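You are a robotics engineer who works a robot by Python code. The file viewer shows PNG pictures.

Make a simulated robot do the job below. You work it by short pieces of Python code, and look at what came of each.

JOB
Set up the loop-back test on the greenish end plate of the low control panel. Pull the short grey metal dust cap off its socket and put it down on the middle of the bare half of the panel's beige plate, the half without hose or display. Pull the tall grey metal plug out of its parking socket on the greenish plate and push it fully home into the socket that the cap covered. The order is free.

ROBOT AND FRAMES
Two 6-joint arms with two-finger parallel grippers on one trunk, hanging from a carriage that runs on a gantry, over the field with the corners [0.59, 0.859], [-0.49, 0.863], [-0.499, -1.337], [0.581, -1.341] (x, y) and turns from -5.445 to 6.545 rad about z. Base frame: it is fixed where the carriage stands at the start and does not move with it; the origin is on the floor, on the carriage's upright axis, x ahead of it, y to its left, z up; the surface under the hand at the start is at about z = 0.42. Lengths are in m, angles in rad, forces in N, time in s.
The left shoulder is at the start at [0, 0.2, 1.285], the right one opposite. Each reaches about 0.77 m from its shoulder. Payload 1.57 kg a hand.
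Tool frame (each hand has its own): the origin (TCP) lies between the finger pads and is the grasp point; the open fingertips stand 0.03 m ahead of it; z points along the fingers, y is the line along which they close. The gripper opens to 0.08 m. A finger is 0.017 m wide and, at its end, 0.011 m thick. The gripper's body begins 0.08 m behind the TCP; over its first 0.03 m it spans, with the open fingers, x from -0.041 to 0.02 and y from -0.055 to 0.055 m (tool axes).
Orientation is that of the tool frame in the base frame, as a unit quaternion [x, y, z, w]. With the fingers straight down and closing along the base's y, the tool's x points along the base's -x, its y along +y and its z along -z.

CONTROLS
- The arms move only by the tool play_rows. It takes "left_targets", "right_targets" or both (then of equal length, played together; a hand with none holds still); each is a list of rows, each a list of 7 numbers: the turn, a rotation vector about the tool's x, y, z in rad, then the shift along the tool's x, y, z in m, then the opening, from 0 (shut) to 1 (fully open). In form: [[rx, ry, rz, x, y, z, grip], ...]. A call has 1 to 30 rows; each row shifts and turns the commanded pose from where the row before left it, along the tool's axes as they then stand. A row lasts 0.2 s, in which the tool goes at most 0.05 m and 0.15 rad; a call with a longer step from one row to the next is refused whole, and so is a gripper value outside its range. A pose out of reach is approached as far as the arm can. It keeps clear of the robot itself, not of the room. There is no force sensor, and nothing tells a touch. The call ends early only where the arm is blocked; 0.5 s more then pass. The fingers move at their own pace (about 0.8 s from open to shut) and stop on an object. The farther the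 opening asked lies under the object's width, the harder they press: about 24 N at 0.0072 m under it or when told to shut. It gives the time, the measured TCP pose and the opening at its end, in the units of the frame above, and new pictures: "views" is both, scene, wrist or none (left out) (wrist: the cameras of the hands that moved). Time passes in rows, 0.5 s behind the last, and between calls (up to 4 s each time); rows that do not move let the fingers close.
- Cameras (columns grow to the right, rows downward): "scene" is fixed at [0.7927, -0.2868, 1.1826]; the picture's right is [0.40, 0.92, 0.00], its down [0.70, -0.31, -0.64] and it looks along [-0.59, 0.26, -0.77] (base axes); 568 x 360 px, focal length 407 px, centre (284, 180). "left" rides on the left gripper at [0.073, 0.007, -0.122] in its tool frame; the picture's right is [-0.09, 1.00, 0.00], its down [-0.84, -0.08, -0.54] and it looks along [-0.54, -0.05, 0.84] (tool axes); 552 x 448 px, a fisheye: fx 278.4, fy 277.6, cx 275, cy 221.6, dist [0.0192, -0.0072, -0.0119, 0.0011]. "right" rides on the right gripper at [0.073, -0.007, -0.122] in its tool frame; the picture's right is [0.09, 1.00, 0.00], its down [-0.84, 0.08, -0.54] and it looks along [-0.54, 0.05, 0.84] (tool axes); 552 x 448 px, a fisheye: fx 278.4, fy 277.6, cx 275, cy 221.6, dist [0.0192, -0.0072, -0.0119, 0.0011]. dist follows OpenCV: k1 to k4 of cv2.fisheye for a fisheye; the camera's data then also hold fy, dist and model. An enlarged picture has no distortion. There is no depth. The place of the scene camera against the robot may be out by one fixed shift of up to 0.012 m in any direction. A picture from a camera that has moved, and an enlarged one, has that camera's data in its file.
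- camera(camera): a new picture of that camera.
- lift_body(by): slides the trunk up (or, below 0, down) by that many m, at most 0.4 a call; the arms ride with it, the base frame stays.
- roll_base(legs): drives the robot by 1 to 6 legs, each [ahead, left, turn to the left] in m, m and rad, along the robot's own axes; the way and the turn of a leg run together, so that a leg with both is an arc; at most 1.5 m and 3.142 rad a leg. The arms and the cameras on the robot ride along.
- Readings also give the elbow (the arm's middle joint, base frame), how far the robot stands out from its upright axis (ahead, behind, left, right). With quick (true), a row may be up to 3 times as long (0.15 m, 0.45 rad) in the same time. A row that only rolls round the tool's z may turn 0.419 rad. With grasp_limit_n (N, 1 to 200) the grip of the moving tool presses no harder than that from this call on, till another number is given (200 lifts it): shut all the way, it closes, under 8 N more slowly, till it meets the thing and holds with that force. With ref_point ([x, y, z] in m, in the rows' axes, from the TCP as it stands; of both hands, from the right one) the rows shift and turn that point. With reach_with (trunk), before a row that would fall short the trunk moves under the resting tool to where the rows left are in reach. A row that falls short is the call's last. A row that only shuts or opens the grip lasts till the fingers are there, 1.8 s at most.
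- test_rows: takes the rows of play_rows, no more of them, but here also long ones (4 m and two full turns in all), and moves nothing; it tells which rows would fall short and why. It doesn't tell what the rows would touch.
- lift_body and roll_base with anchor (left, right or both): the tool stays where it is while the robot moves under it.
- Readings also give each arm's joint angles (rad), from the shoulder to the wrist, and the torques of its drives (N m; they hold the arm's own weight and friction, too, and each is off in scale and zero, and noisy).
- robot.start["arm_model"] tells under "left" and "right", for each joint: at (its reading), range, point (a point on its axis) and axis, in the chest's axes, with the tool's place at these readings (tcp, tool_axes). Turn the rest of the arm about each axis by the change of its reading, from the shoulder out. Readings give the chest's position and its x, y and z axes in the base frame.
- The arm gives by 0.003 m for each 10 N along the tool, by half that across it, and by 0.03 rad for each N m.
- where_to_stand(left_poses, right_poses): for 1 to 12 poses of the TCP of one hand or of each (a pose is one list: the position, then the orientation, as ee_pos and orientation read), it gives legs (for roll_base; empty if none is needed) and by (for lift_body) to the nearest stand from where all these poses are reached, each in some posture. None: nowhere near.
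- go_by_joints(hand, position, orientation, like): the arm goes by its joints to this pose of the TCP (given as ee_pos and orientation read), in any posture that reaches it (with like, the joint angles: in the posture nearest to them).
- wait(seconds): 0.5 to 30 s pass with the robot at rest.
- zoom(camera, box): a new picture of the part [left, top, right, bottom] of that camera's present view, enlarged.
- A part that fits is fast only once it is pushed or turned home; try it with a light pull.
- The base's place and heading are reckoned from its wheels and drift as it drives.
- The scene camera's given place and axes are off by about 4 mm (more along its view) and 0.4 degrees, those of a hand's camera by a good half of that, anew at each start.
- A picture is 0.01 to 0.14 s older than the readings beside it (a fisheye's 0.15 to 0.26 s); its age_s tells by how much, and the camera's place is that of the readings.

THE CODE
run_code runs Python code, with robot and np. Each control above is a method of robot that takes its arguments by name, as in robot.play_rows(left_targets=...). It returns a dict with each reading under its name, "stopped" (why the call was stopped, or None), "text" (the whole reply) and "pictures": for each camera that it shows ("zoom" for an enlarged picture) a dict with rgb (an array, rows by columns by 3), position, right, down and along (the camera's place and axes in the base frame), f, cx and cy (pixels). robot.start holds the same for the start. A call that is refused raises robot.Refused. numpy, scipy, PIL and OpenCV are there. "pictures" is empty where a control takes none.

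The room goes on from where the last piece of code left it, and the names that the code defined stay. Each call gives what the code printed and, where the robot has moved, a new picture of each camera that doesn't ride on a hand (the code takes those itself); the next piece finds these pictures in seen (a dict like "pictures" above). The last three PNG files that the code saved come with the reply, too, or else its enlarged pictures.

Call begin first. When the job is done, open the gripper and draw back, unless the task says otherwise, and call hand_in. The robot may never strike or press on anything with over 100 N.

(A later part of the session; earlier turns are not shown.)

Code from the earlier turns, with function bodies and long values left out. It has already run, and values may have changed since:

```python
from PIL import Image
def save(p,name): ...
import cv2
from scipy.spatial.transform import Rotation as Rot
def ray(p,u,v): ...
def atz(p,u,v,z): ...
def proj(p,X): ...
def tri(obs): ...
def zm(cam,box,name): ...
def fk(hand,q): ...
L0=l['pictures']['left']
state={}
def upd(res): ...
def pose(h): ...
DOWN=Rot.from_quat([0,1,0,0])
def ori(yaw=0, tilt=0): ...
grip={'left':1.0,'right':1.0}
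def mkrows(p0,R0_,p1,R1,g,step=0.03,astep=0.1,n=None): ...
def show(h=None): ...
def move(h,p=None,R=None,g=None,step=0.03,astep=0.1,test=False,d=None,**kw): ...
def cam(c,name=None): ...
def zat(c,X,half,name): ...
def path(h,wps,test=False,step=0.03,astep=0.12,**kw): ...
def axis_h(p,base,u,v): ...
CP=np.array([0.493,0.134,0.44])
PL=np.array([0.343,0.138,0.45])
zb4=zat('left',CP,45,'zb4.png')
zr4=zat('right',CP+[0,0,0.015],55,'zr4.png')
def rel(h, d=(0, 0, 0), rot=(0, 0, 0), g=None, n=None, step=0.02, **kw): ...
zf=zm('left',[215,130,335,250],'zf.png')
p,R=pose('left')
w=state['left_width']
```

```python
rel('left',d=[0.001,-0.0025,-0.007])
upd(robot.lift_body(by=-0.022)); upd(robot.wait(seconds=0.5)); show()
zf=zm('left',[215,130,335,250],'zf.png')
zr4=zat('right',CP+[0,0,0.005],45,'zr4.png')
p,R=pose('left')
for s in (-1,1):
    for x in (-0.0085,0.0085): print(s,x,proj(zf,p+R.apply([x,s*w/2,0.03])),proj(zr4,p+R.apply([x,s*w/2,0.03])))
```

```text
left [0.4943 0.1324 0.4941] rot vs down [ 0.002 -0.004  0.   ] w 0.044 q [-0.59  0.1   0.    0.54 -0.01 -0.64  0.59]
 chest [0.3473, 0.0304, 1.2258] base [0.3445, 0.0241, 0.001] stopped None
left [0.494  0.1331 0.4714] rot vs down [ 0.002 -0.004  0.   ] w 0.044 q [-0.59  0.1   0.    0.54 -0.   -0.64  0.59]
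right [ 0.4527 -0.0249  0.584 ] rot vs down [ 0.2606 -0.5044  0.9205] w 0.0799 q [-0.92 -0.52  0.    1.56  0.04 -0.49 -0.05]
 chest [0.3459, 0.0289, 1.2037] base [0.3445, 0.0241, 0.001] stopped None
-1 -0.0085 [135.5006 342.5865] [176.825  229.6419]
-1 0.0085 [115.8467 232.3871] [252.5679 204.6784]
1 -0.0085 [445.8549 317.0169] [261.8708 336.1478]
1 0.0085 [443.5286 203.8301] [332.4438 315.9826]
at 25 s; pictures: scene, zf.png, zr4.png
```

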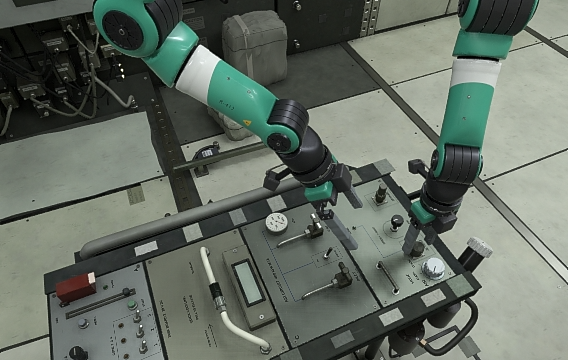

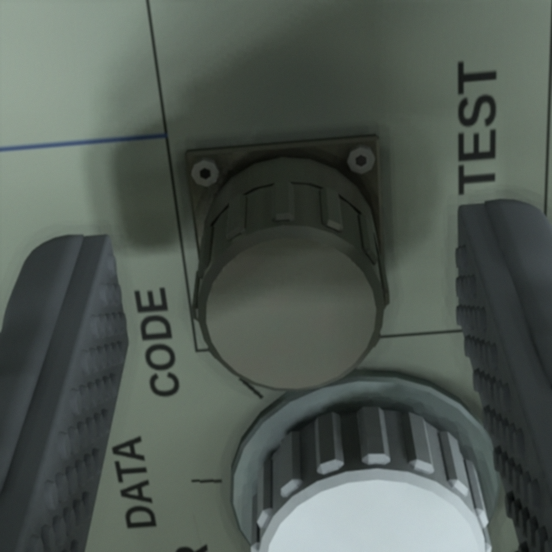

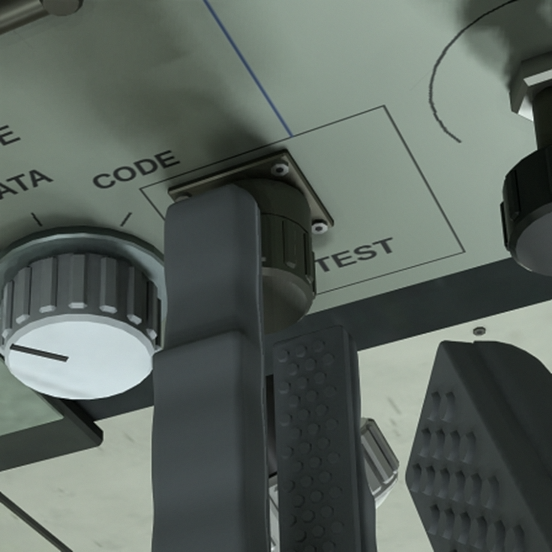

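```python
pl=robot.start; 
R_=Rot.from_quat(robot.start['left_orientation'])
ax=np.array([[-0.09,1,0],[-0.84,-0.08,-0.54],[-0.54,-0.05,0.84]])
ax=np.array([R_.inv().apply(L0[k]) for k in ('right','down','along')]);print(ax)
p,R=pose('left');print(np.array([R.inv().apply(zf[k]) for k in ('right','down','along')]))
U,_,Vt=np.linalg.svd(ax);ax=U@Vt
CAMT=dict(position=np.array([0.073,0.007,-0.122]),right=ax[0],down=ax[1],along=ax[2])
def T(p):
    q=dict(p);q.update(CAMT);return q
for u,v in [(108,235),(128,342),(459,206),(457,318)]: print(atz(T(zf),u,v,0.03))
a=atz(T(zf),205,173,0.045);b=atz(T(zf),361,159,0.045);print(a,b,np.linalg.norm(a-b))
for z_ in (0.02,0.022): print(atz(T(zf),291,313,z_))
```

```text
[[-0.0918  0.9957  0.0018]
 [-0.8374 -0.0762 -0.5412]
 [-0.5387 -0.0511  0.8409]]
[[-0.0935  0.9956  0.0008]
 [-0.8367 -0.0781 -0.5421]
 [-0.5396 -0.0513  0.8404]]
[ 0.0079 -0.022   0.03  ]
[-0.0087 -0.0219  0.03  ]
[0.0077 0.0252 0.03  ]
[-0.0091  0.0247  0.03  ]
[ 0.0097 -0.0094  0.045 ] [0.0098 0.0131 0.045 ] 0.0224741354371227
[-0.0009  0.0019  0.02  ]
[-0.002   0.0019  0.022 ]
at 25 s; pictures: none, as the robot has not moved
```

```python
CAMT['position']=np.array([0.0735,0.0055,-0.122])
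upd(robot.lift_body(by=-0.008)); show('left')
rel('left',g=0.0,grasp_limit_n=24)
upd(robot.wait(seconds=0.7)); show('left');print(state['left_joint torques'])
zf=zm('left',[215,130,335,250],'zf.png')
zr4=zat('right',CP+[0,0,0.005],45,'zr4.png')
```

```text
left [0.4933 0.1326 0.4632] rot vs down [ 0.002 -0.004  0.   ] w 0.044 q [-0.59  0.09  0.    0.55 -0.   -0.64  0.59]
 chest [0.3458, 0.0294, 1.1955] base [0.3445, 0.0241, 0.001] stopped None
left [0.4932 0.1328 0.4633] rot vs down [ 0.002 -0.004 -0.002] w 0.0236 q [-0.59  0.09  0.    0.55 -0.   -0.64  0.59]
 chest [0.3458, 0.0294, 1.1957] base [0.3445, 0.0241, 0.001] stopped None
left [0.4932 0.1328 0.4633] rot vs down [ 0.002 -0.004 -0.002] w 0.0236 q [-0.59  0.09  0.    0.55 -0.   -0.64  0.59]
 chest [0.3459, 0.0294, 1.1957] base [0.3445, 0.0241, 0.001] stopped None
[-1.08, 4.23, 0.08, 1.2, 0.09, 0.08, 0.06]
at 27 s; pictures: scene, zf.png, zr4.png
```

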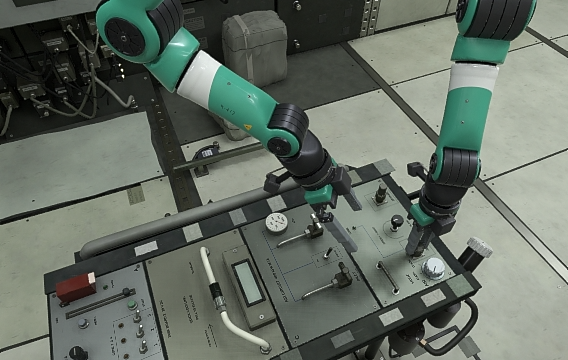

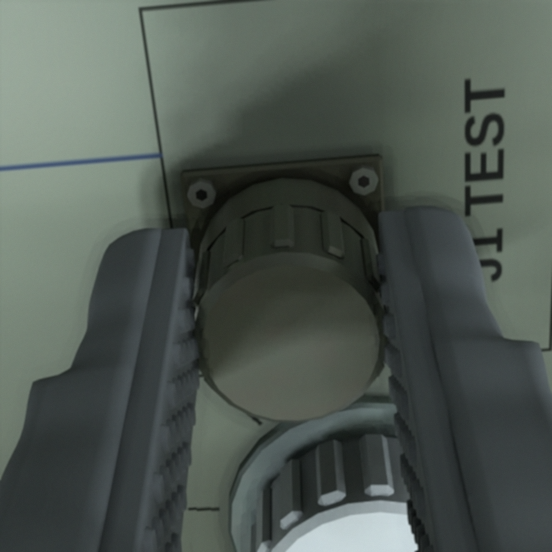

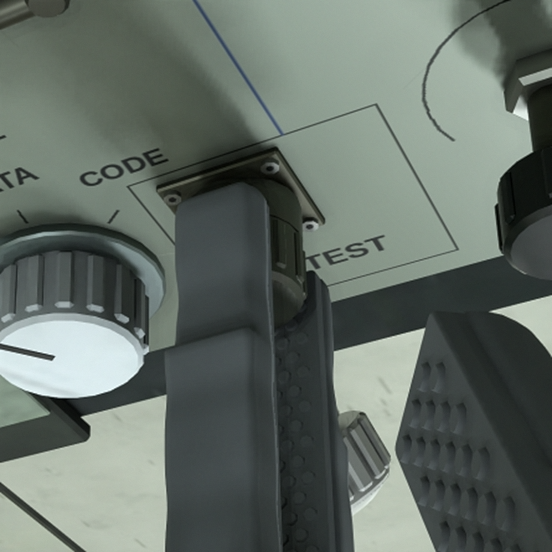

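```python
zcap_seated=zf
rel('left',d=[0,0,0.02],n=10);print(state['left_joint torques'])
upd(robot.wait(seconds=0.5))
zf=zm('left',[215,130,335,250],'zf.png')
zr4=zat('right',CP+[0,0,0.005],45,'zr4.png')
```

```text
left [0.493  0.1322 0.484 ] rot vs down [ 0.002 -0.004  0.   ] w 0.0236 q [-0.59 -0.03  0.    0.86 -0.   -0.83  0.59]
 chest [0.3458, 0.0294, 1.1957] base [0.3445, 0.0241, 0.001] stopped None
[-1.12, 3.11, 0.22, 1.96, 0.04, 0.01, 0.04]
at 30 s; pictures: scene, zf.png, zr4.png
```

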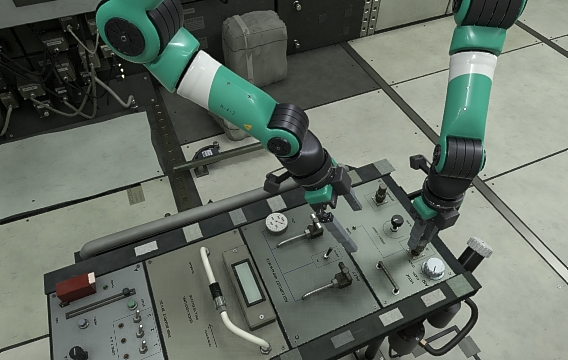

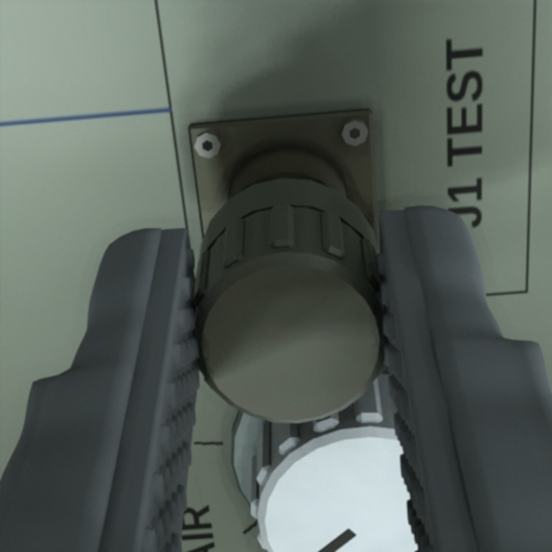

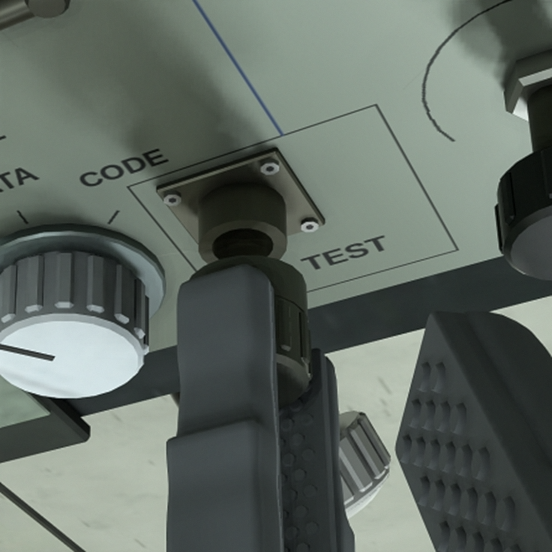

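```python
upd(robot.lift_body(by=0.06)); upd(robot.wait(seconds=0.5)); show()
zs_j1=zat('left',[0.493,0.133,0.432],25,'zj1.png')
p,R=pose('left')
zr5=zat('right',p+[0,0,-0.03],40,'zr5.png')
zr6=zat('right',[0.493,0.133,0.432],25,'zr6.png')
```

```text
left [0.4934 0.1325 0.5435] rot vs down [ 0.002 -0.004  0.   ] w 0.0236 q [-0.59 -0.03  0.    0.87 -0.   -0.84  0.59]
right [ 0.4523 -0.0239  0.636 ] rot vs down [ 0.2606 -0.5044  0.9205] w 0.0799 q [-0.93 -0.53  0.    1.57  0.03 -0.5  -0.04]
 chest [0.3476, 0.0299, 1.2539] base [0.3445, 0.0241, 0.001] stopped None
at 32 s; pictures: scene, zj1.png, zr5.png, zr6.png
```

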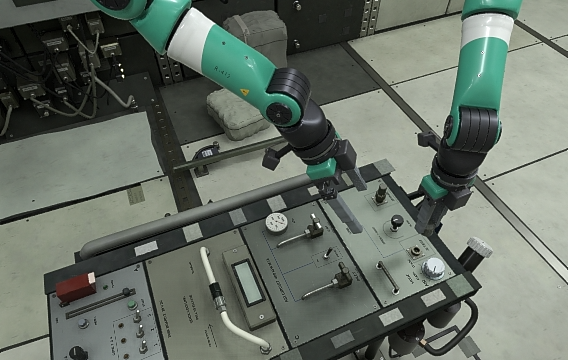

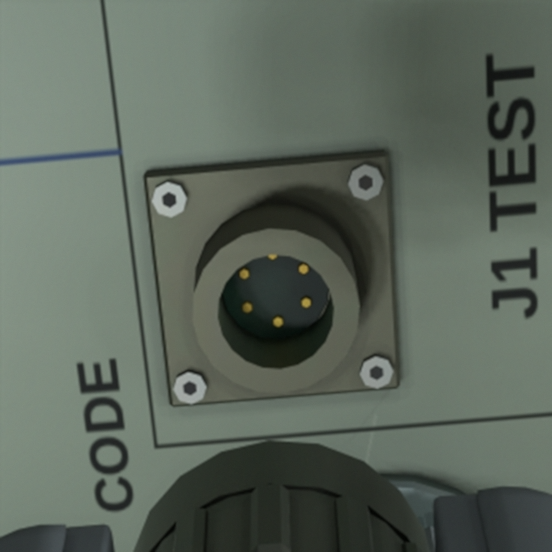

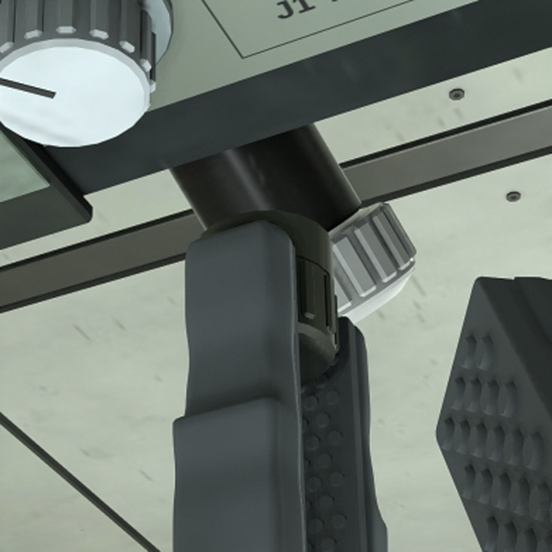

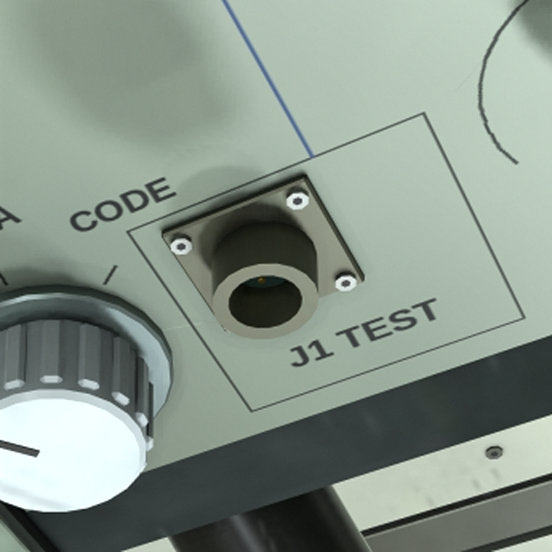

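```python
upd(robot.lift_body(by=0.025))
upd(robot.roll_base(legs=[[-0.09,-0.47,0.0]])); upd(robot.wait(seconds=0.5)); show()
L3=cam('left','l.png')
zbe=zm('left',[170,20,390,280],'zbe.png')
```

```text
left [ 0.4045 -0.3327  0.5674] rot vs down [ 0.002 -0.004  0.   ] w 0.0236 q [-0.59 -0.03  0.    0.86 -0.   -0.83  0.59]
right [ 0.3628 -0.4897  0.6617] rot vs down [ 0.2606 -0.5044  0.9205] w 0.0799 q [-0.93 -0.52  0.    1.56  0.03 -0.49 -0.04]
 chest [0.257, -0.4366, 1.2809] base [0.2559, -0.4361, -0.005] stopped None
at 36 s; pictures: scene, l.png, zbe.png
```

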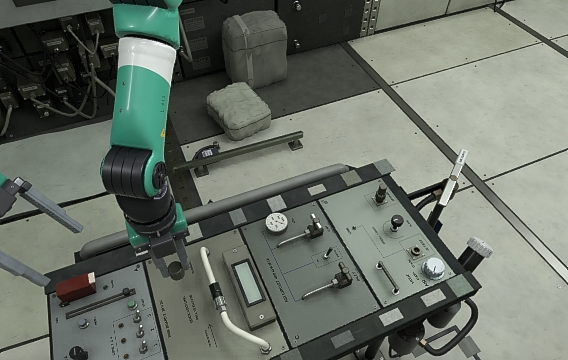

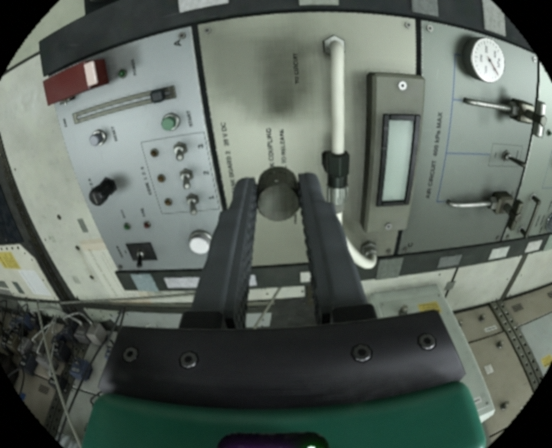

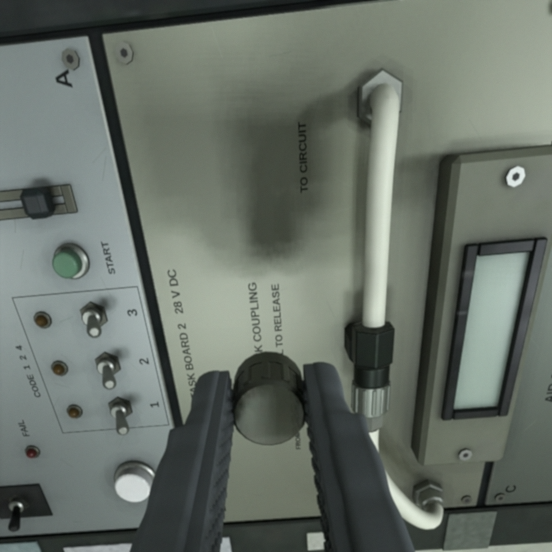

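```python
def W(p,h='left'):
    # picture with the calibrated camera pose, in the base frame
    pp,R=pose(h);q=dict(p)
    q['position']=pp+R.apply(CAMT['position'])
    for k in ('right','down','along'): q[k]=R.apply(CAMT[k])
    return q
wl=W(L3);wz=W(zbe)
for n,(u,v) in dict(c1=(198,25),c2=(416,19),c3=(395,254),s1=(208,31),s2=(407,26)).items(): print(n,atz(wl,u,v,0.423))
for n,(u,v) in dict(c1=(103,35),s1=(124,53),s3=(466,500),c3=(475,508),edge=(166,400),bot=(280,519),hosebase=(381,98)).items(): print(n,atz(wz,u,v,0.423))
print('hose',atz(wz,372,350,0.45))
# rectified top view
def topview(p,x0,x1,y0,y1,z,res,name):
    xs=np.arange(x0,x1,res);ys=np.arange(y0,y1,res)
    X,Y=np.meshgrid(xs,ys,indexing='ij');P=np.stack([X,Y,np.full_like(X,z)],-1)-p['position']
    c=np.stack([P@p['right'],P@p['down'],P@p['along']],-1);q=c[...,:2]/c[...,2:]
    if p.get('model')=='fisheye':
        K=np.array([[p['f'],0,p['cx']],[0,p['fy'],p['cy']],[0,0,1.]])
        uv=cv2.fisheye.distortPoints(q.reshape(1,-1,2),K,np.array(p['dist'],float)).reshape(q.shape)
    else: uv=q*p['f']+[p['cx'],p['cy']]
    im=cv2.remap(np.asarray(p['rgb']).astype(np.uint8),uv[...,0].astype(np.float32),uv[...,1].astype(np.float32),cv2.INTER_CUBIC)
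    if name: Image.fromarray(im).save(name)
    return im
topview(wl,0.26,0.60,-0.44,-0.14,0.423,0.0005,'top.png');
```

```text
c1 [ 0.2856 -0.3927  0.423 ]
c2 [ 0.2862 -0.189   0.423 ]
c3 [ 0.5682 -0.1896  0.423 ]
s1 [ 0.2934 -0.3842  0.423 ]
s2 [ 0.295  -0.1994  0.423 ]
c1 [ 0.2858 -0.3925  0.423 ]
s1 [ 0.2926 -0.385   0.423 ]
s3 [ 0.5632 -0.1998  0.423 ]
c3 [ 0.5716 -0.192   0.423 ]
edge [ 0.4622 -0.4015  0.423 ]
bot [ 0.5691 -0.3366  0.423 ]
hosebase [ 0.3189 -0.2722  0.423 ]
hose [ 0.4294 -0.2778  0.45  ]
at 36 s; pictures: top.png
```

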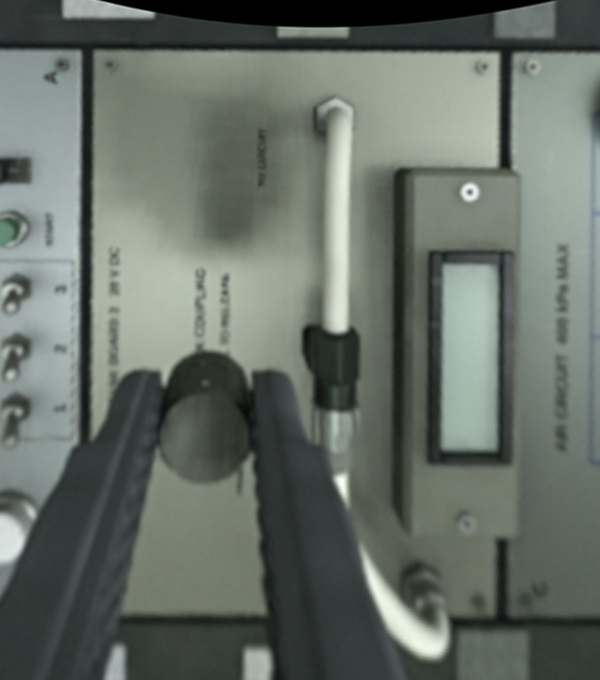

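```python
rel('left',d=[0.023,-0.0095,0.0])
upd(robot.lift_body(by=-0.092)); upd(robot.wait(seconds=0.5)); show()
L4=cam('left','l.png')
p,R=pose('left')
zr7=zat('right',p+[0,0,-0.04],40,'zr7.png')
zs7=zat('scene',p+[0,0,-0.04],45,'zs7.png')
```

```text
left [ 0.428  -0.3422  0.5678] rot vs down [ 0.002 -0.004  0.   ] w 0.0236 q [-0.56  0.07  0.    0.73 -0.   -0.8   0.56]
 chest [0.257, -0.4367, 1.2809] base [0.2559, -0.4362, -0.005] stopped None
left [ 0.428  -0.3426  0.4761] rot vs down [ 0.002 -0.004  0.   ] w 0.0236 q [-0.56  0.07  0.    0.73 -0.   -0.8   0.56]
right [ 0.3633 -0.4903  0.5689] rot vs down [ 0.2606 -0.5044  0.9205] w 0.0799 q [-0.92 -0.52  0.    1.56  0.03 -0.49 -0.04]
 chest [0.2579, -0.4359, 1.1876] base [0.2559, -0.4362, -0.005] stopped None
at 39 s; pictures: scene, l.png, zr7.png, zs7.png
```

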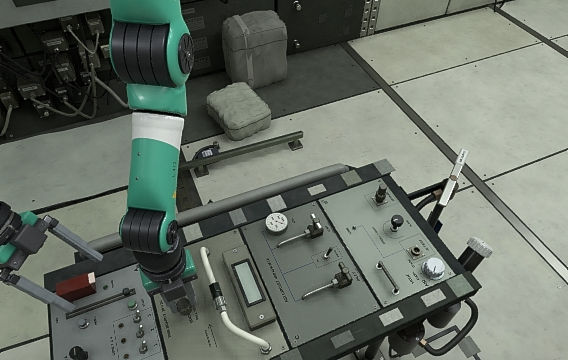

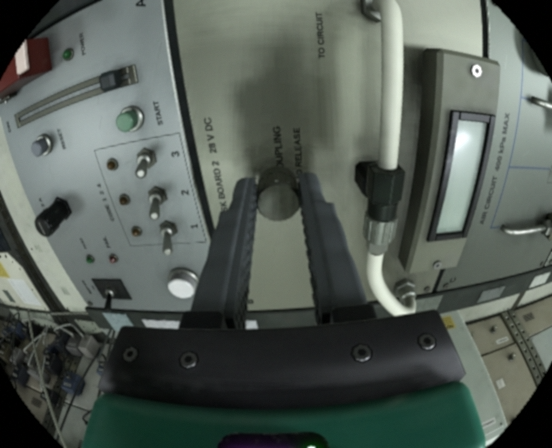

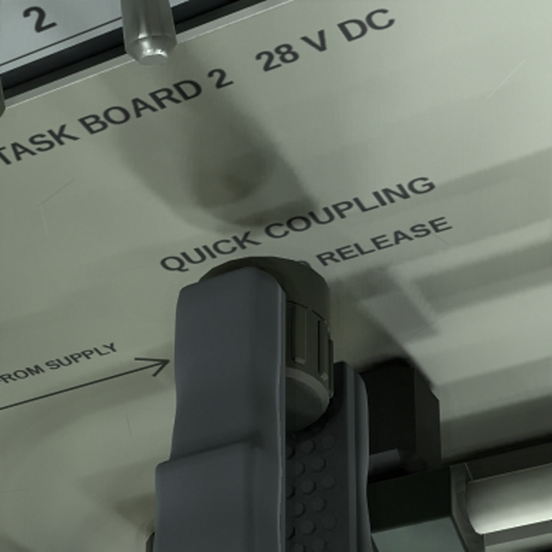

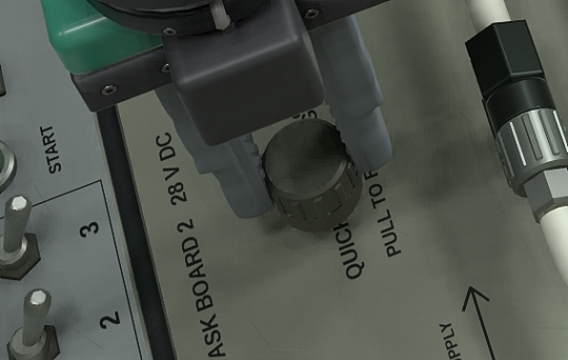

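```python
upd(robot.lift_body(by=-0.010)); upd(robot.wait(seconds=0.5)); show('left')
def gray(p): return cv2.cvtColor(np.asarray(p['rgb']).astype(np.uint8),cv2.COLOR_RGB2GRAY).astype(np.float32)
def track(a,b,box,m=40):
    x0,y0,x1,y1=box;A=gray(a)[y0:y1,x0:x1];G=gray(b)
    X0,Y0=max(0,x0-m),max(0,y0-m);B=G[Y0:y1+m,X0:x1+m]
    r=cv2.matchTemplate(B,A,cv2.TM_CCOEFF_NORMED);_,mx,_,(i,j)=cv2.minMaxLoc(r)
    di=dj=0
    if 0<i<r.shape[1]-1: di=0.5*(r[j,i-1]-r[j,i+1])/(r[j,i-1]-2*r[j,i]+r[j,i+1])
    if 0<j<r.shape[0]-1: dj=0.5*(r[j-1,i]-r[j+1,i])/(r[j-1,i]-2*r[j,i]+r[j+1,i])
    return np.round([X0+i+di-x0,Y0+j+dj-y0,mx],2)
p,R=pose('left')
u,v=proj(cam('right'),p+[0,0,-0.04]);boxR=[int(u-40),int(v-40),int(u+40),int(v+40)]
r0=zm('right',boxR,'r0.png');print(state['left_joint torques'])
seq=[r0]
for i in range(3):
    rel('left',d=[0,0,-0.0015],n=1);upd(robot.wait(seconds=0.5))
    seq.append(zm('right',boxR,'r1.png'));print(state['left_joint torques'],track(r0,seq[-1],(285,270,345,420)))
zf=zm('left',[215,130,335,250],'zf.png')
```

```text
left [ 0.4284 -0.343   0.4654] rot vs down [ 0.002 -0.004  0.   ] w 0.0236 q [-0.56  0.07  0.    0.74 -0.   -0.8   0.56]
 chest [0.2572, -0.4366, 1.1792] base [0.2559, -0.4362, -0.005] stopped None
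[-0.85, 4.92, 0.05, 1.44, 0.04, 0.1, 0.04]
left [ 0.4273 -0.343   0.4645] rot vs down [ 0.002 -0.004  0.   ] w 0.0236 q [-0.56  0.08  0.    0.7  -0.   -0.78  0.56]
 chest [0.2572, -0.4366, 1.1792] base [0.2559, -0.4362, -0.005] stopped None
[-0.83, 4.71, 0.02, 1.57, 0.03, 0.08, 0.06] [ 0.65 -9.15  0.89]
left [ 0.4279 -0.3434  0.4627] rot vs down [ 0.002 -0.004 -0.002] w 0.0236 q [-0.56  0.09  0.    0.69 -0.   -0.77  0.56]
 chest [0.2572, -0.4365, 1.1792] base [0.2559, -0.4362, -0.005] stopped None
[-1.13, 4.45, 0.08, 1.59, 0.05, 0.02, 0.06] [ -0.11 -14.92   0.87]
left [ 0.4268 -0.3423  0.4617] rot vs down [ 0.002 -0.004  0.   ] w 0.0236 q [-0.56  0.09  0.    0.67 -0.   -0.76  0.56]
 chest [0.2572, -0.4366, 1.1792] base [0.2559, -0.4362, -0.005] stopped None
[-0.86, 4.32, 0.11, 1.78, 0.01, 0.05, 0.04] [  0.39 -19.91   0.86]
at 44 s; pictures: scene, r0.png, r1.png, zf.png
```

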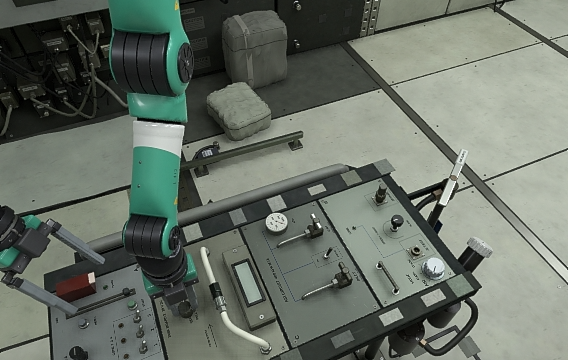

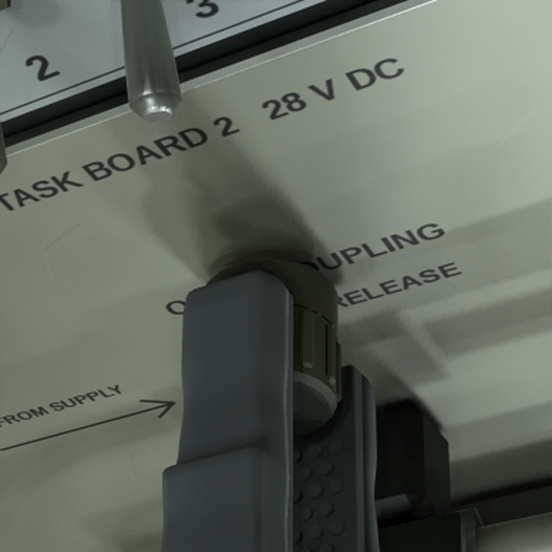

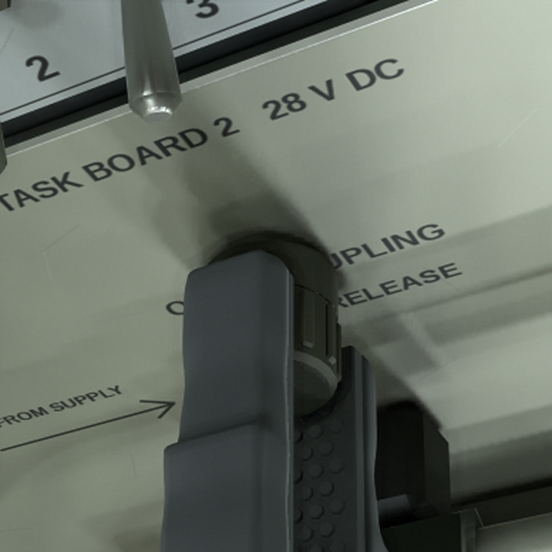

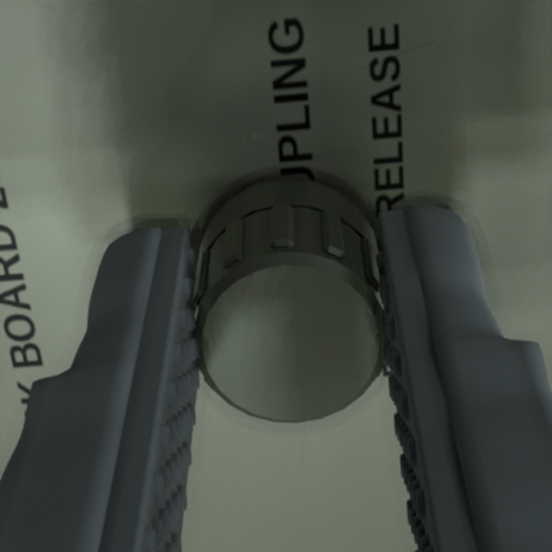

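```python
rel('left',d=[0,0,-0.0015],n=1);upd(robot.wait(seconds=0.5))
seq.append(zm('right',boxR,'r1.png'));print(state['left_joint torques'],track(r0,seq[-1],(285,270,345,420)),track(r0,seq[-1],(150,440,300,500)))
zf2=zm('left',[215,130,335,250],'zf.png');print(track(zf,zf2,(220,190,360,420)),track(zf,zf2,(260,10,410,150)))
```

```text
left [ 0.4275 -0.3429  0.4586] rot vs down [ 0.002 -0.004  0.   ] w 0.0236 q [-0.56  0.11  0.    0.64 -0.   -0.74  0.56]
 chest [0.2572, -0.4366, 1.1792] base [0.2559, -0.4362, -0.005] stopped None
[-1.1, 4.92, -0.01, 1.26, 0.02, 0.11, 0.05] [  0.8  -28.39   0.75] [  1.31 -31.09   0.95]
[0.01 0.03 1.  ] [0.5  5.33 0.97]
at 45 s; pictures: scene, r1.png, zf.png
```

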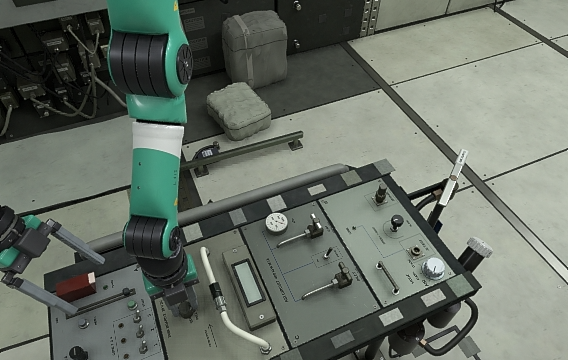

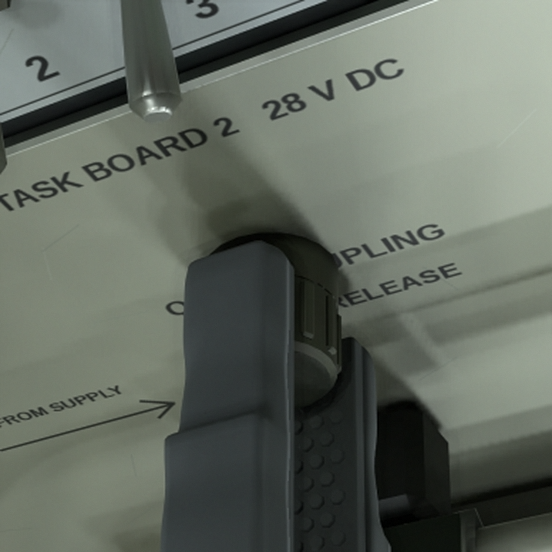

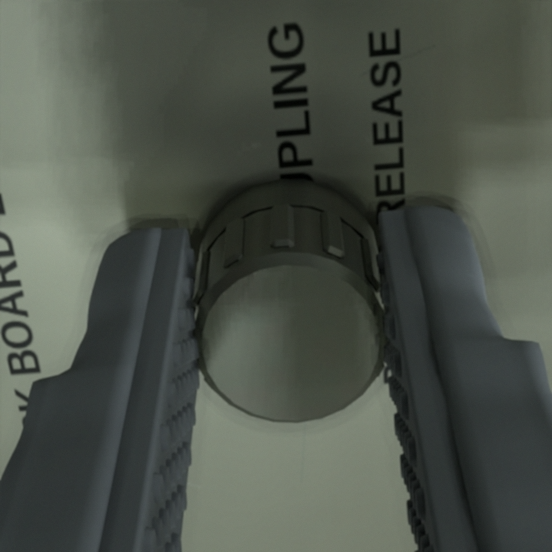

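```python
def atx(p,u,v,x):
    o,d=ray(p,u,v); return o+d*(x-o[0])/d[0]
print('top centre',[atz(T(zf2),292,343,z_) for z_ in (0.011,0.013,0.015)])
print('dia',[np.linalg.norm(atz(T(zf2),199,345,z_)-atz(T(zf2),385,338,z_)) for z_ in (0.011,0.013,0.015)])
print('rim',atx(T(zf2),286,178,0.012),atx(T(zf2),286,205,0.012),atx(T(zf2),286,252,0.012))
print('seated screws',[ (atz(T(zcap_seated),201,194,z_),np.linalg.norm(atz(T(zcap_seated),201,194,z_)-atz(T(zcap_seated),363,181,z_))) for z_ in (0.036,0.038)])
def crop(p,box,s=3):
    im=np.asarray(p['rgb']).astype(np.float32)[box[1]:box[3],box[0]:box[2]]
    im=np.clip((im/255)**0.6*330-20,0,255).astype(np.uint8)
    return cv2.resize(im,None,fx=s,fy=s,interpolation=cv2.INTER_CUBIC)
Image.fromarray(np.hstack([crop(s_,(230,200,360,430),2) for s_ in seq])).save('cmp.png')
Image.fromarray(np.hstack([crop(s_,(190,150,390,280),2) for s_ in (zcap_seated,zf,zf2)])).save('cmp2.png')
```

```text
top centre [array([0.    , 0.0005, 0.011 ]), array([-0.0011,  0.0004,  0.013 ]), array([-0.0022,  0.0004,  0.015 ])]
dia [np.float64(0.023154372042507962), np.float64(0.023502558088259958), np.float64(0.02385074413401196)]
rim [0.012  0.0009 0.0358] [0.012  0.0009 0.0263] [0.012  0.0008 0.0119]
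seated screws [(array([ 0.0107, -0.0109,  0.036 ]), np.float64(0.02228716708579918)), (array([ 0.0099, -0.0111,  0.038 ]), np.float64(0.02256928312485993))]
at 45 s; pictures: cmp.png, cmp2.png
```

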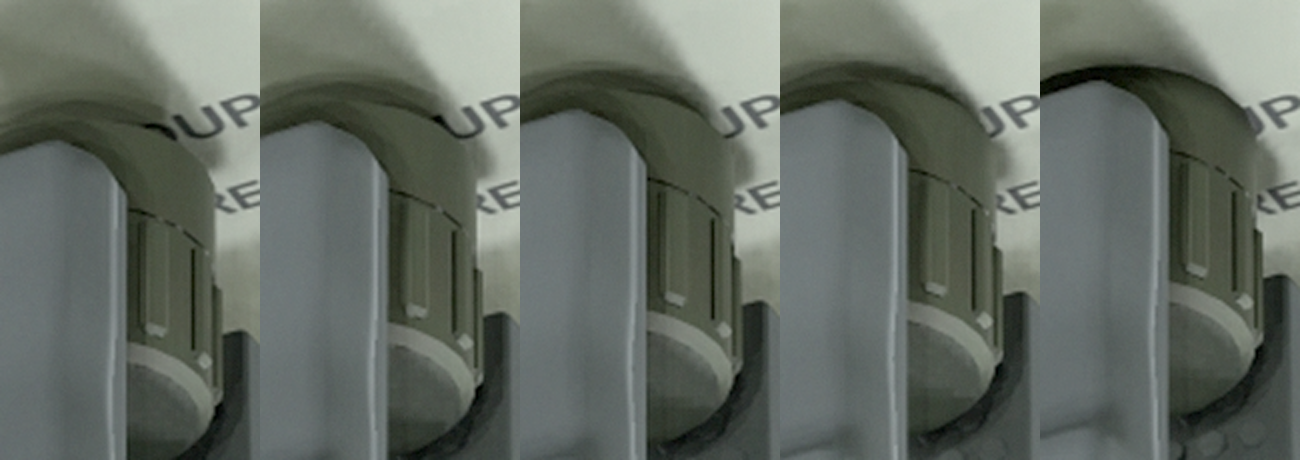

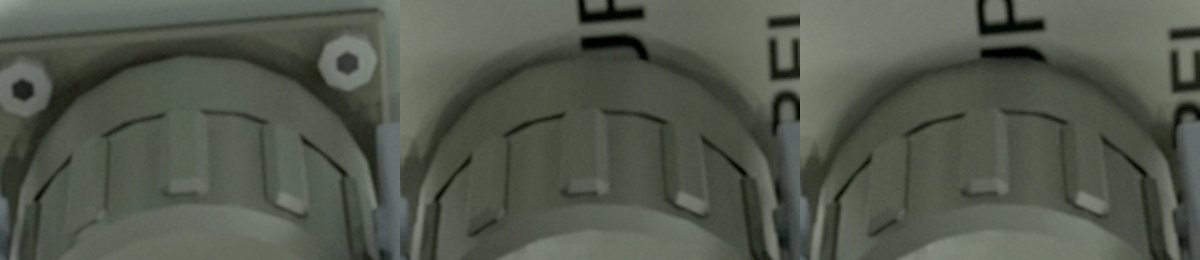

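```python
rel('left',d=[0,0,-0.001],n=1);upd(robot.wait(seconds=0.5))
seq.append(zm('right',boxR,'r1.png'));print(state['left_joint torques'],track(seq[-2],seq[-1],(295,270,340,400)),track(seq[-2],seq[-1],(150,410,300,470)))
zf3=zm('left',[215,130,335,250],'zf.png');print(track(zf2,zf3,(220,190,360,420)),track(zf2,zf3,(260,10,410,150)))
```

```text
left [ 0.4276 -0.3429  0.4586] rot vs down [ 0.002 -0.004 -0.002] w 0.0236 q [-0.56  0.11  0.    0.63 -0.   -0.74  0.56]
 chest [0.2571, -0.4365, 1.1794] base [0.2559, -0.4362, -0.005] stopped None
[-1.06, 4.15, -0.16, 1.36, -0.03, 0.35, 0.03] [-1.61  0.19  0.97] [-1.82  0.82  0.99]
[0.02 0.   1.  ] [ 0.12 -0.35  0.99]
at 46 s; pictures: scene, r1.png, zf.png
```

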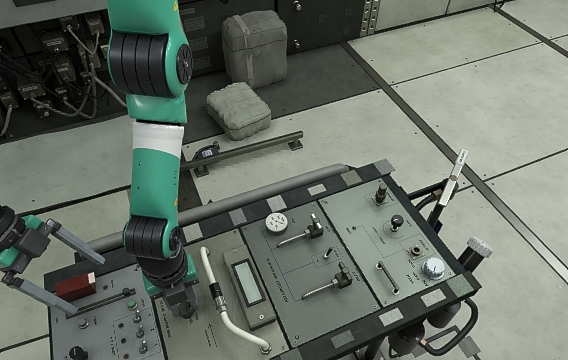

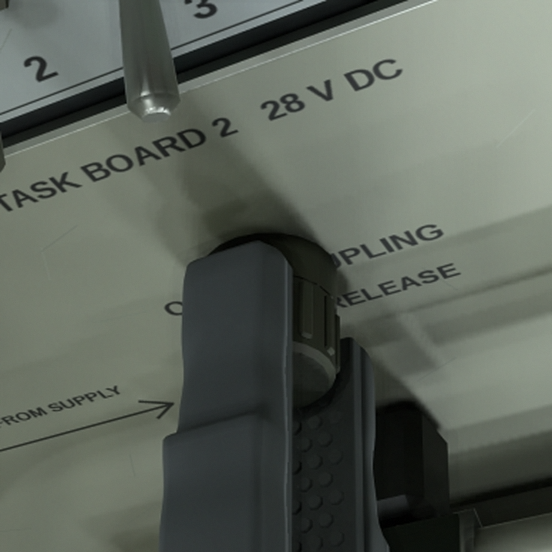

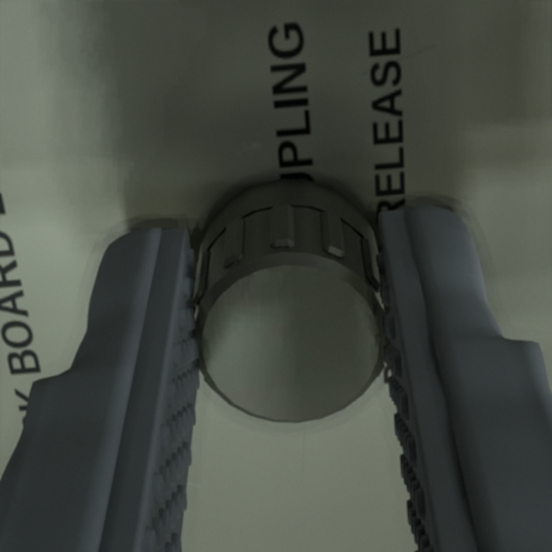

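```python
rel('left',d=[0,0,0.0005],n=1)
rel('left',g=0.36);rel('left',g=0.5);upd(robot.wait(seconds=0.5))
zf3=zm('left',[215,130,335,250],'zf.png')
upd(robot.lift_body(by=0.105)); upd(robot.wait(seconds=0.5)); show()
L5=cam('left','l.png')
zs8=zm('scene',[130,230,310,360],'zs8.png')
```

```text
left [ 0.4276 -0.3429  0.4586] rot vs down [ 0.002 -0.004 -0.002] w 0.0236 q [-0.56  0.11  0.    0.63 -0.   -0.74  0.56]
 chest [0.2571, -0.4365, 1.1792] base [0.2559, -0.4362, -0.005] stopped None
left [ 0.4276 -0.3426  0.4589] rot vs down [ 0.002 -0.004 -0.002] w 0.0284 q [-0.56  0.12  0.    0.62 -0.   -0.73  0.56]
 chest [0.2572, -0.4366, 1.1791] base [0.2559, -0.4362, -0.005] stopped None
left [ 0.4276 -0.3426  0.459 ] rot vs down [ 0.002 -0.004 -0.002] w 0.0403 q [-0.56  0.12  0.    0.62 -0.   -0.73  0.56]
 chest [0.2572, -0.4366, 1.1792] base [0.2559, -0.4362, -0.005] stopped None
left [ 0.4282 -0.3427  0.5629] rot vs down [ 0.002 -0.004  0.   ] w 0.0403 q [-0.56  0.11  0.    0.62 -0.   -0.73  0.56]
right [ 0.363  -0.4891  0.6627] rot vs down [ 0.2606 -0.5044  0.9205] w 0.0799 q [-0.93 -0.52  0.    1.56  0.03 -0.49 -0.04]
 chest [0.2568, -0.4371, 1.2838] base [0.2559, -0.4362, -0.005] stopped None
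at 51 s; pictures: scene, zf.png, l.png, zs8.png
```

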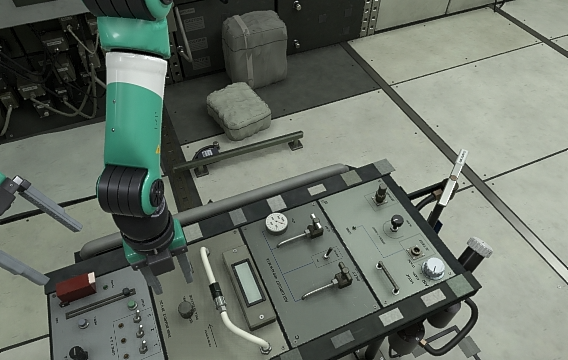

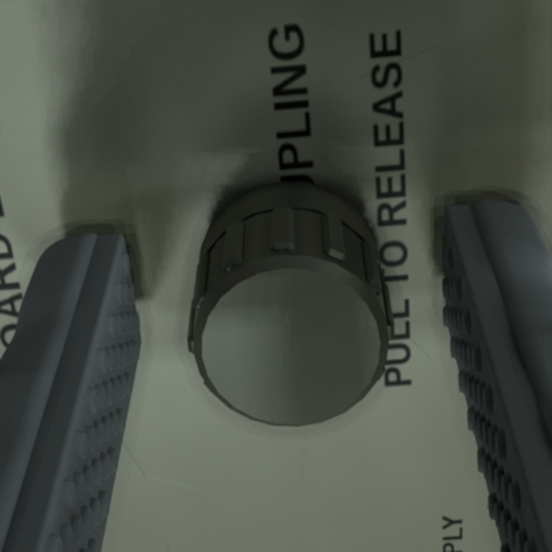

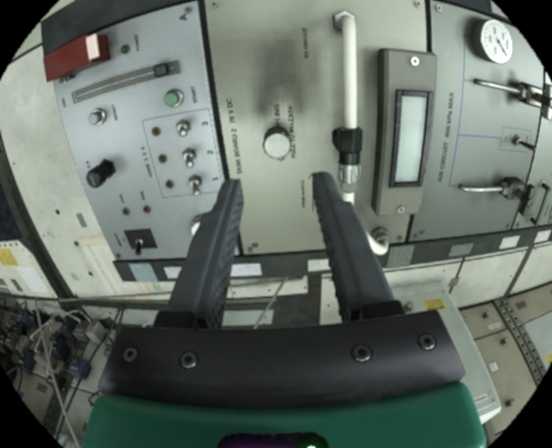

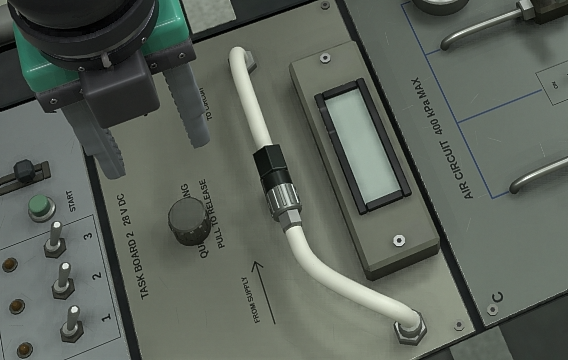

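```python
topview(W(L5),0.26,0.60,-0.44,-0.14,0.423,0.0005,'top.png');
upd(robot.roll_base(legs=[[0.085,0.475,0.0]])); show()
grip['left']=0.55
path('left',[([0.44,0.135,0.565],DOWN),([0.343,0.137,0.565],DOWN)]);upd(robot.wait(seconds=0.5))
L6=cam('left','l.png')
zp=zat('left',PL,40,'zp.png')
```

```text
left [0.5123 0.1334 0.5652] rot vs down [ 0.002 -0.004  0.   ] w 0.0403 q [-0.56  0.11  0.    0.62 -0.   -0.74  0.56]
right [ 0.447  -0.0141  0.6638] rot vs down [ 0.2604 -0.5039  0.9197] w 0.0799 q [-0.93 -0.52  0.    1.56  0.03 -0.49 -0.04]
 chest [0.3427, 0.039, 1.2835] base [0.3413, 0.0406, -0.001] stopped None
left [0.3432 0.1374 0.5647] rot vs down [ 0.002 -0.006 -0.002] w 0.0444 q [-1.57 -0.24  0.    1.01 -0.01 -0.78  1.57]
 chest [0.3428, 0.0395, 1.2835] base [0.3414, 0.0411, -0.001] stopped None
at 56 s; pictures: scene, top.png, l.png, zp.png
```

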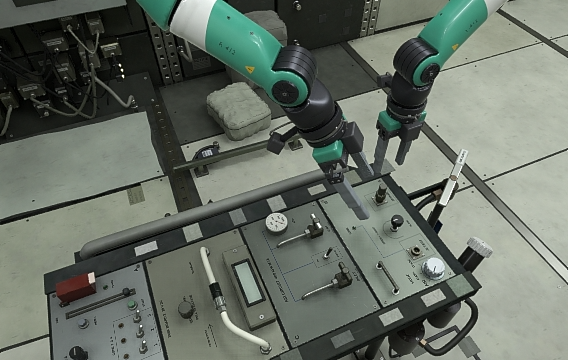

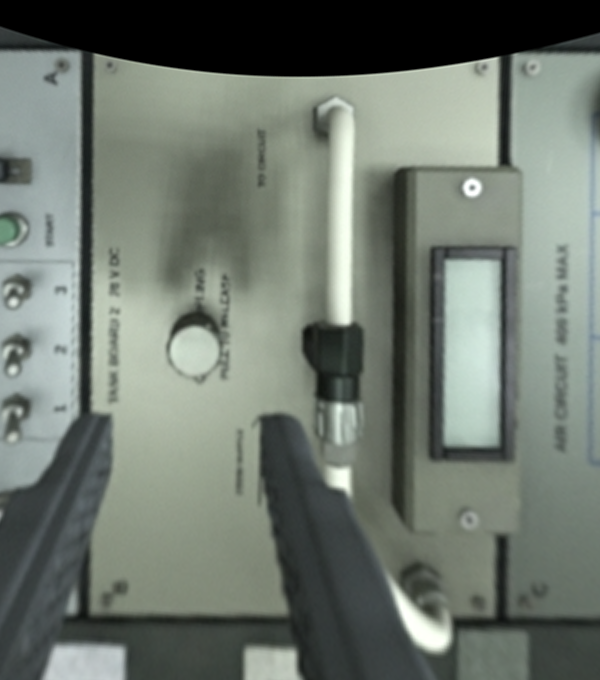

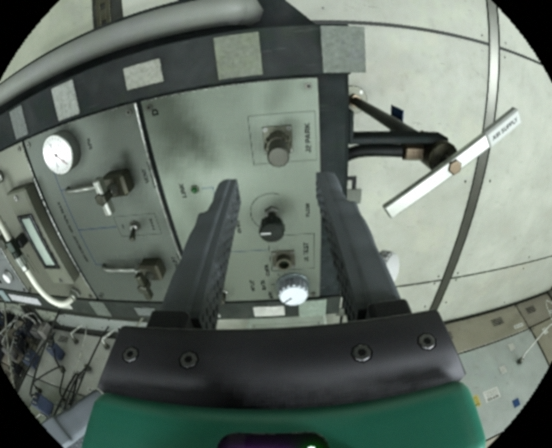

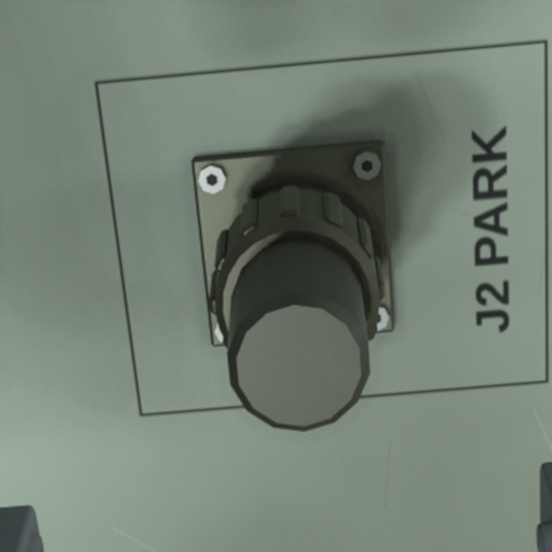

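```python
p,R=pose('left')
a=atz(W(zp),212,179,0.426);b=atz(W(zp),367,165,0.426);print(a,b,np.linalg.norm(a-b))
e=(b-a)/np.linalg.norm(b-a);c=(a+b)/2+np.cross(e,[0,0,1])*0.0112;print('socket',c)
print('top',axis_h(W(zp),c,299,369))
rel('left',d=[c[0]-p[0],c[1]-p[1],-0.008],rot=[-0.001,0.004,0])
upd(robot.lift_body(by=-0.045)); upd(robot.wait(seconds=0.5)); show()
BOXL=[215,130,335,250]
zf=zm('left',BOXL,'zf.png')
zr8=zat('right',PL,45,'zr8.png')
```

```text
[0.3331 0.1271 0.426 ] [0.3332 0.1496 0.426 ] 0.02248560839479684
socket [0.3444 0.1383 0.426 ]
top [0.3444 0.1383 0.477 ]
left [0.3437 0.1374 0.5564] rot vs down [ 0.002  0.002 -0.002] w 0.0444 q [-1.54 -0.21  0.    0.93 -0.   -0.73  1.54]
 chest [0.3428, 0.0395, 1.2835] base [0.3414, 0.0411, -0.001] stopped None
left [0.3453 0.1384 0.5107] rot vs down [ 0.002  0.    -0.002] w 0.0444 q [-1.54 -0.2   0.    0.92 -0.   -0.72  1.54]
right [ 0.4481 -0.0124  0.6173] rot vs down [ 0.2606 -0.5044  0.9205] w 0.0799 q [-0.93 -0.52  0.    1.55  0.03 -0.48 -0.04]
 chest [0.3421, 0.0405, 1.2404] base [0.3414, 0.0411, -0.001] stopped None
at 58 s; pictures: scene, zf.png, zr8.png
```

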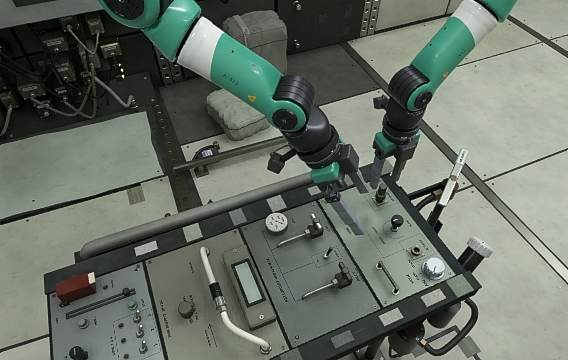

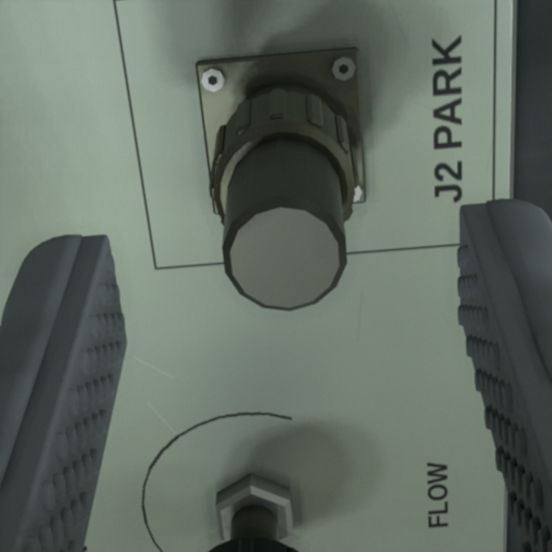

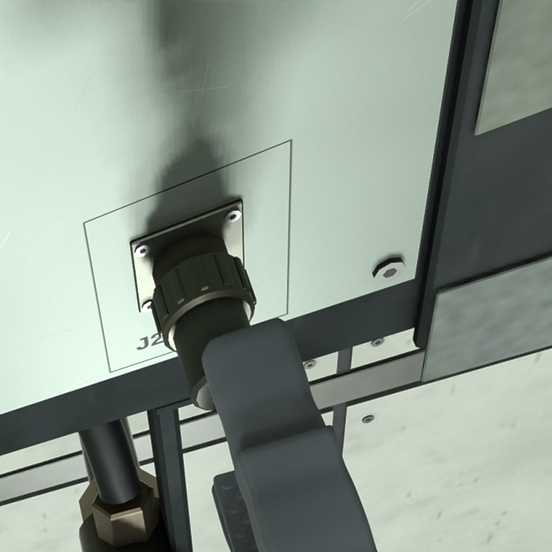

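```python
def sock(zf,A,B,sp=0.0224):
    zs=np.linspace(0.03,0.14,221);ds=[np.linalg.norm(atz(T(zf),*A,z_)-atz(T(zf),*B,z_)) for z_ in zs]
    return np.interp(sp,ds,zs)
print('z by spacing',sock(zf,(213,80),(343,68)))
for z_ in (0.083,0.085,0.087):
    a=atz(T(zf),213,80,z_);b=atz(T(zf),343,68,z_);c=(a+b)/2-[0.0112,0,0];print(a,b,c,'top',axis_h(T(zf),c,285,260))
c=(atz(T(zf),213,80,0.085)+atz(T(zf),343,68,0.085))/2-[0.0112,0,0]
print('top dia',np.linalg.norm(atz(T(zf),223,260,0.035)-atz(T(zf),347,254,0.035)))
print('body foot',atx(T(zf),281,139,c[0]+0.0088),'ring top',atx(T(zf),281,128,c[0]+0.0115),'ring bottom',atx(T(zf),279,88,c[0]+0.012))
```

```text
z by spacing 0.08626406986938835
[ 0.0121 -0.0112  0.083 ] [0.0121 0.0108 0.083 ] [ 0.0009 -0.0002  0.083 ] top [ 0.0009 -0.0002  0.0334]
[ 0.0115 -0.0114  0.085 ] [0.0115 0.0109 0.085 ] [ 0.0003 -0.0002  0.085 ] top [ 0.0003 -0.0002  0.0347]
[ 0.0109 -0.0115  0.087 ] [0.0109 0.011  0.087 ] [-0.0003 -0.0003  0.087 ] top [-0.0003 -0.0003  0.036 ]
top dia 0.017484647417554247
body foot [0.0091 0.     0.0595] ring top [0.0118 0.0003 0.0567] ring bottom [0.0123 0.     0.0747]
at 58 s; pictures: none, as the robot has not moved
```

```python
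upd(robot.lift_body(by=-0.026)); upd(robot.wait(seconds=0.5)); show('left')
zpre=zm('left',BOXL,'zpre.png')
rel('left',g=0.0,grasp_limit_n=40)
upd(robot.wait(seconds=0.8)); show('left');print(state['left_joint torques'])
zJ2_seated=zm('left',BOXL,'zf.png');pose_J2=pose('left');q_J2=list(state['left_joint angles']);ch_J2=list(state['chest position'])
zr_J2=zat('right',PL,35,'zr8.png')
```

```text
left [0.3466 0.1383 0.4859] rot vs down [ 0.002  0.    -0.002] w 0.0444 q [-1.54 -0.21  0.    0.94 -0.   -0.73  1.54]
 chest [0.3417, 0.0401, 1.2116] base [0.3414, 0.0411, -0.001] stopped None
left [0.3468 0.1383 0.4859] rot vs down [-0.004  0.002 -0.002] w 0.0166 q [-1.54 -0.22  0.    0.95  0.   -0.73  1.53]
 chest [0.3417, 0.0401, 1.2116] base [0.3414, 0.0411, -0.001] stopped None
left [0.3468 0.1383 0.4859] rot vs down [-0.004  0.002 -0.002] w 0.0166 q [-1.54 -0.22  0.    0.95  0.   -0.73  1.53]
 chest [0.3417, 0.04, 1.2116] base [0.3414, 0.0411, -0.001] stopped None
[-0.88, 0.74, 0.18, 1.3, 0.03, -0.03, 0.04]
at 61 s; pictures: scene, zpre.png, zf.png, zr8.png
```

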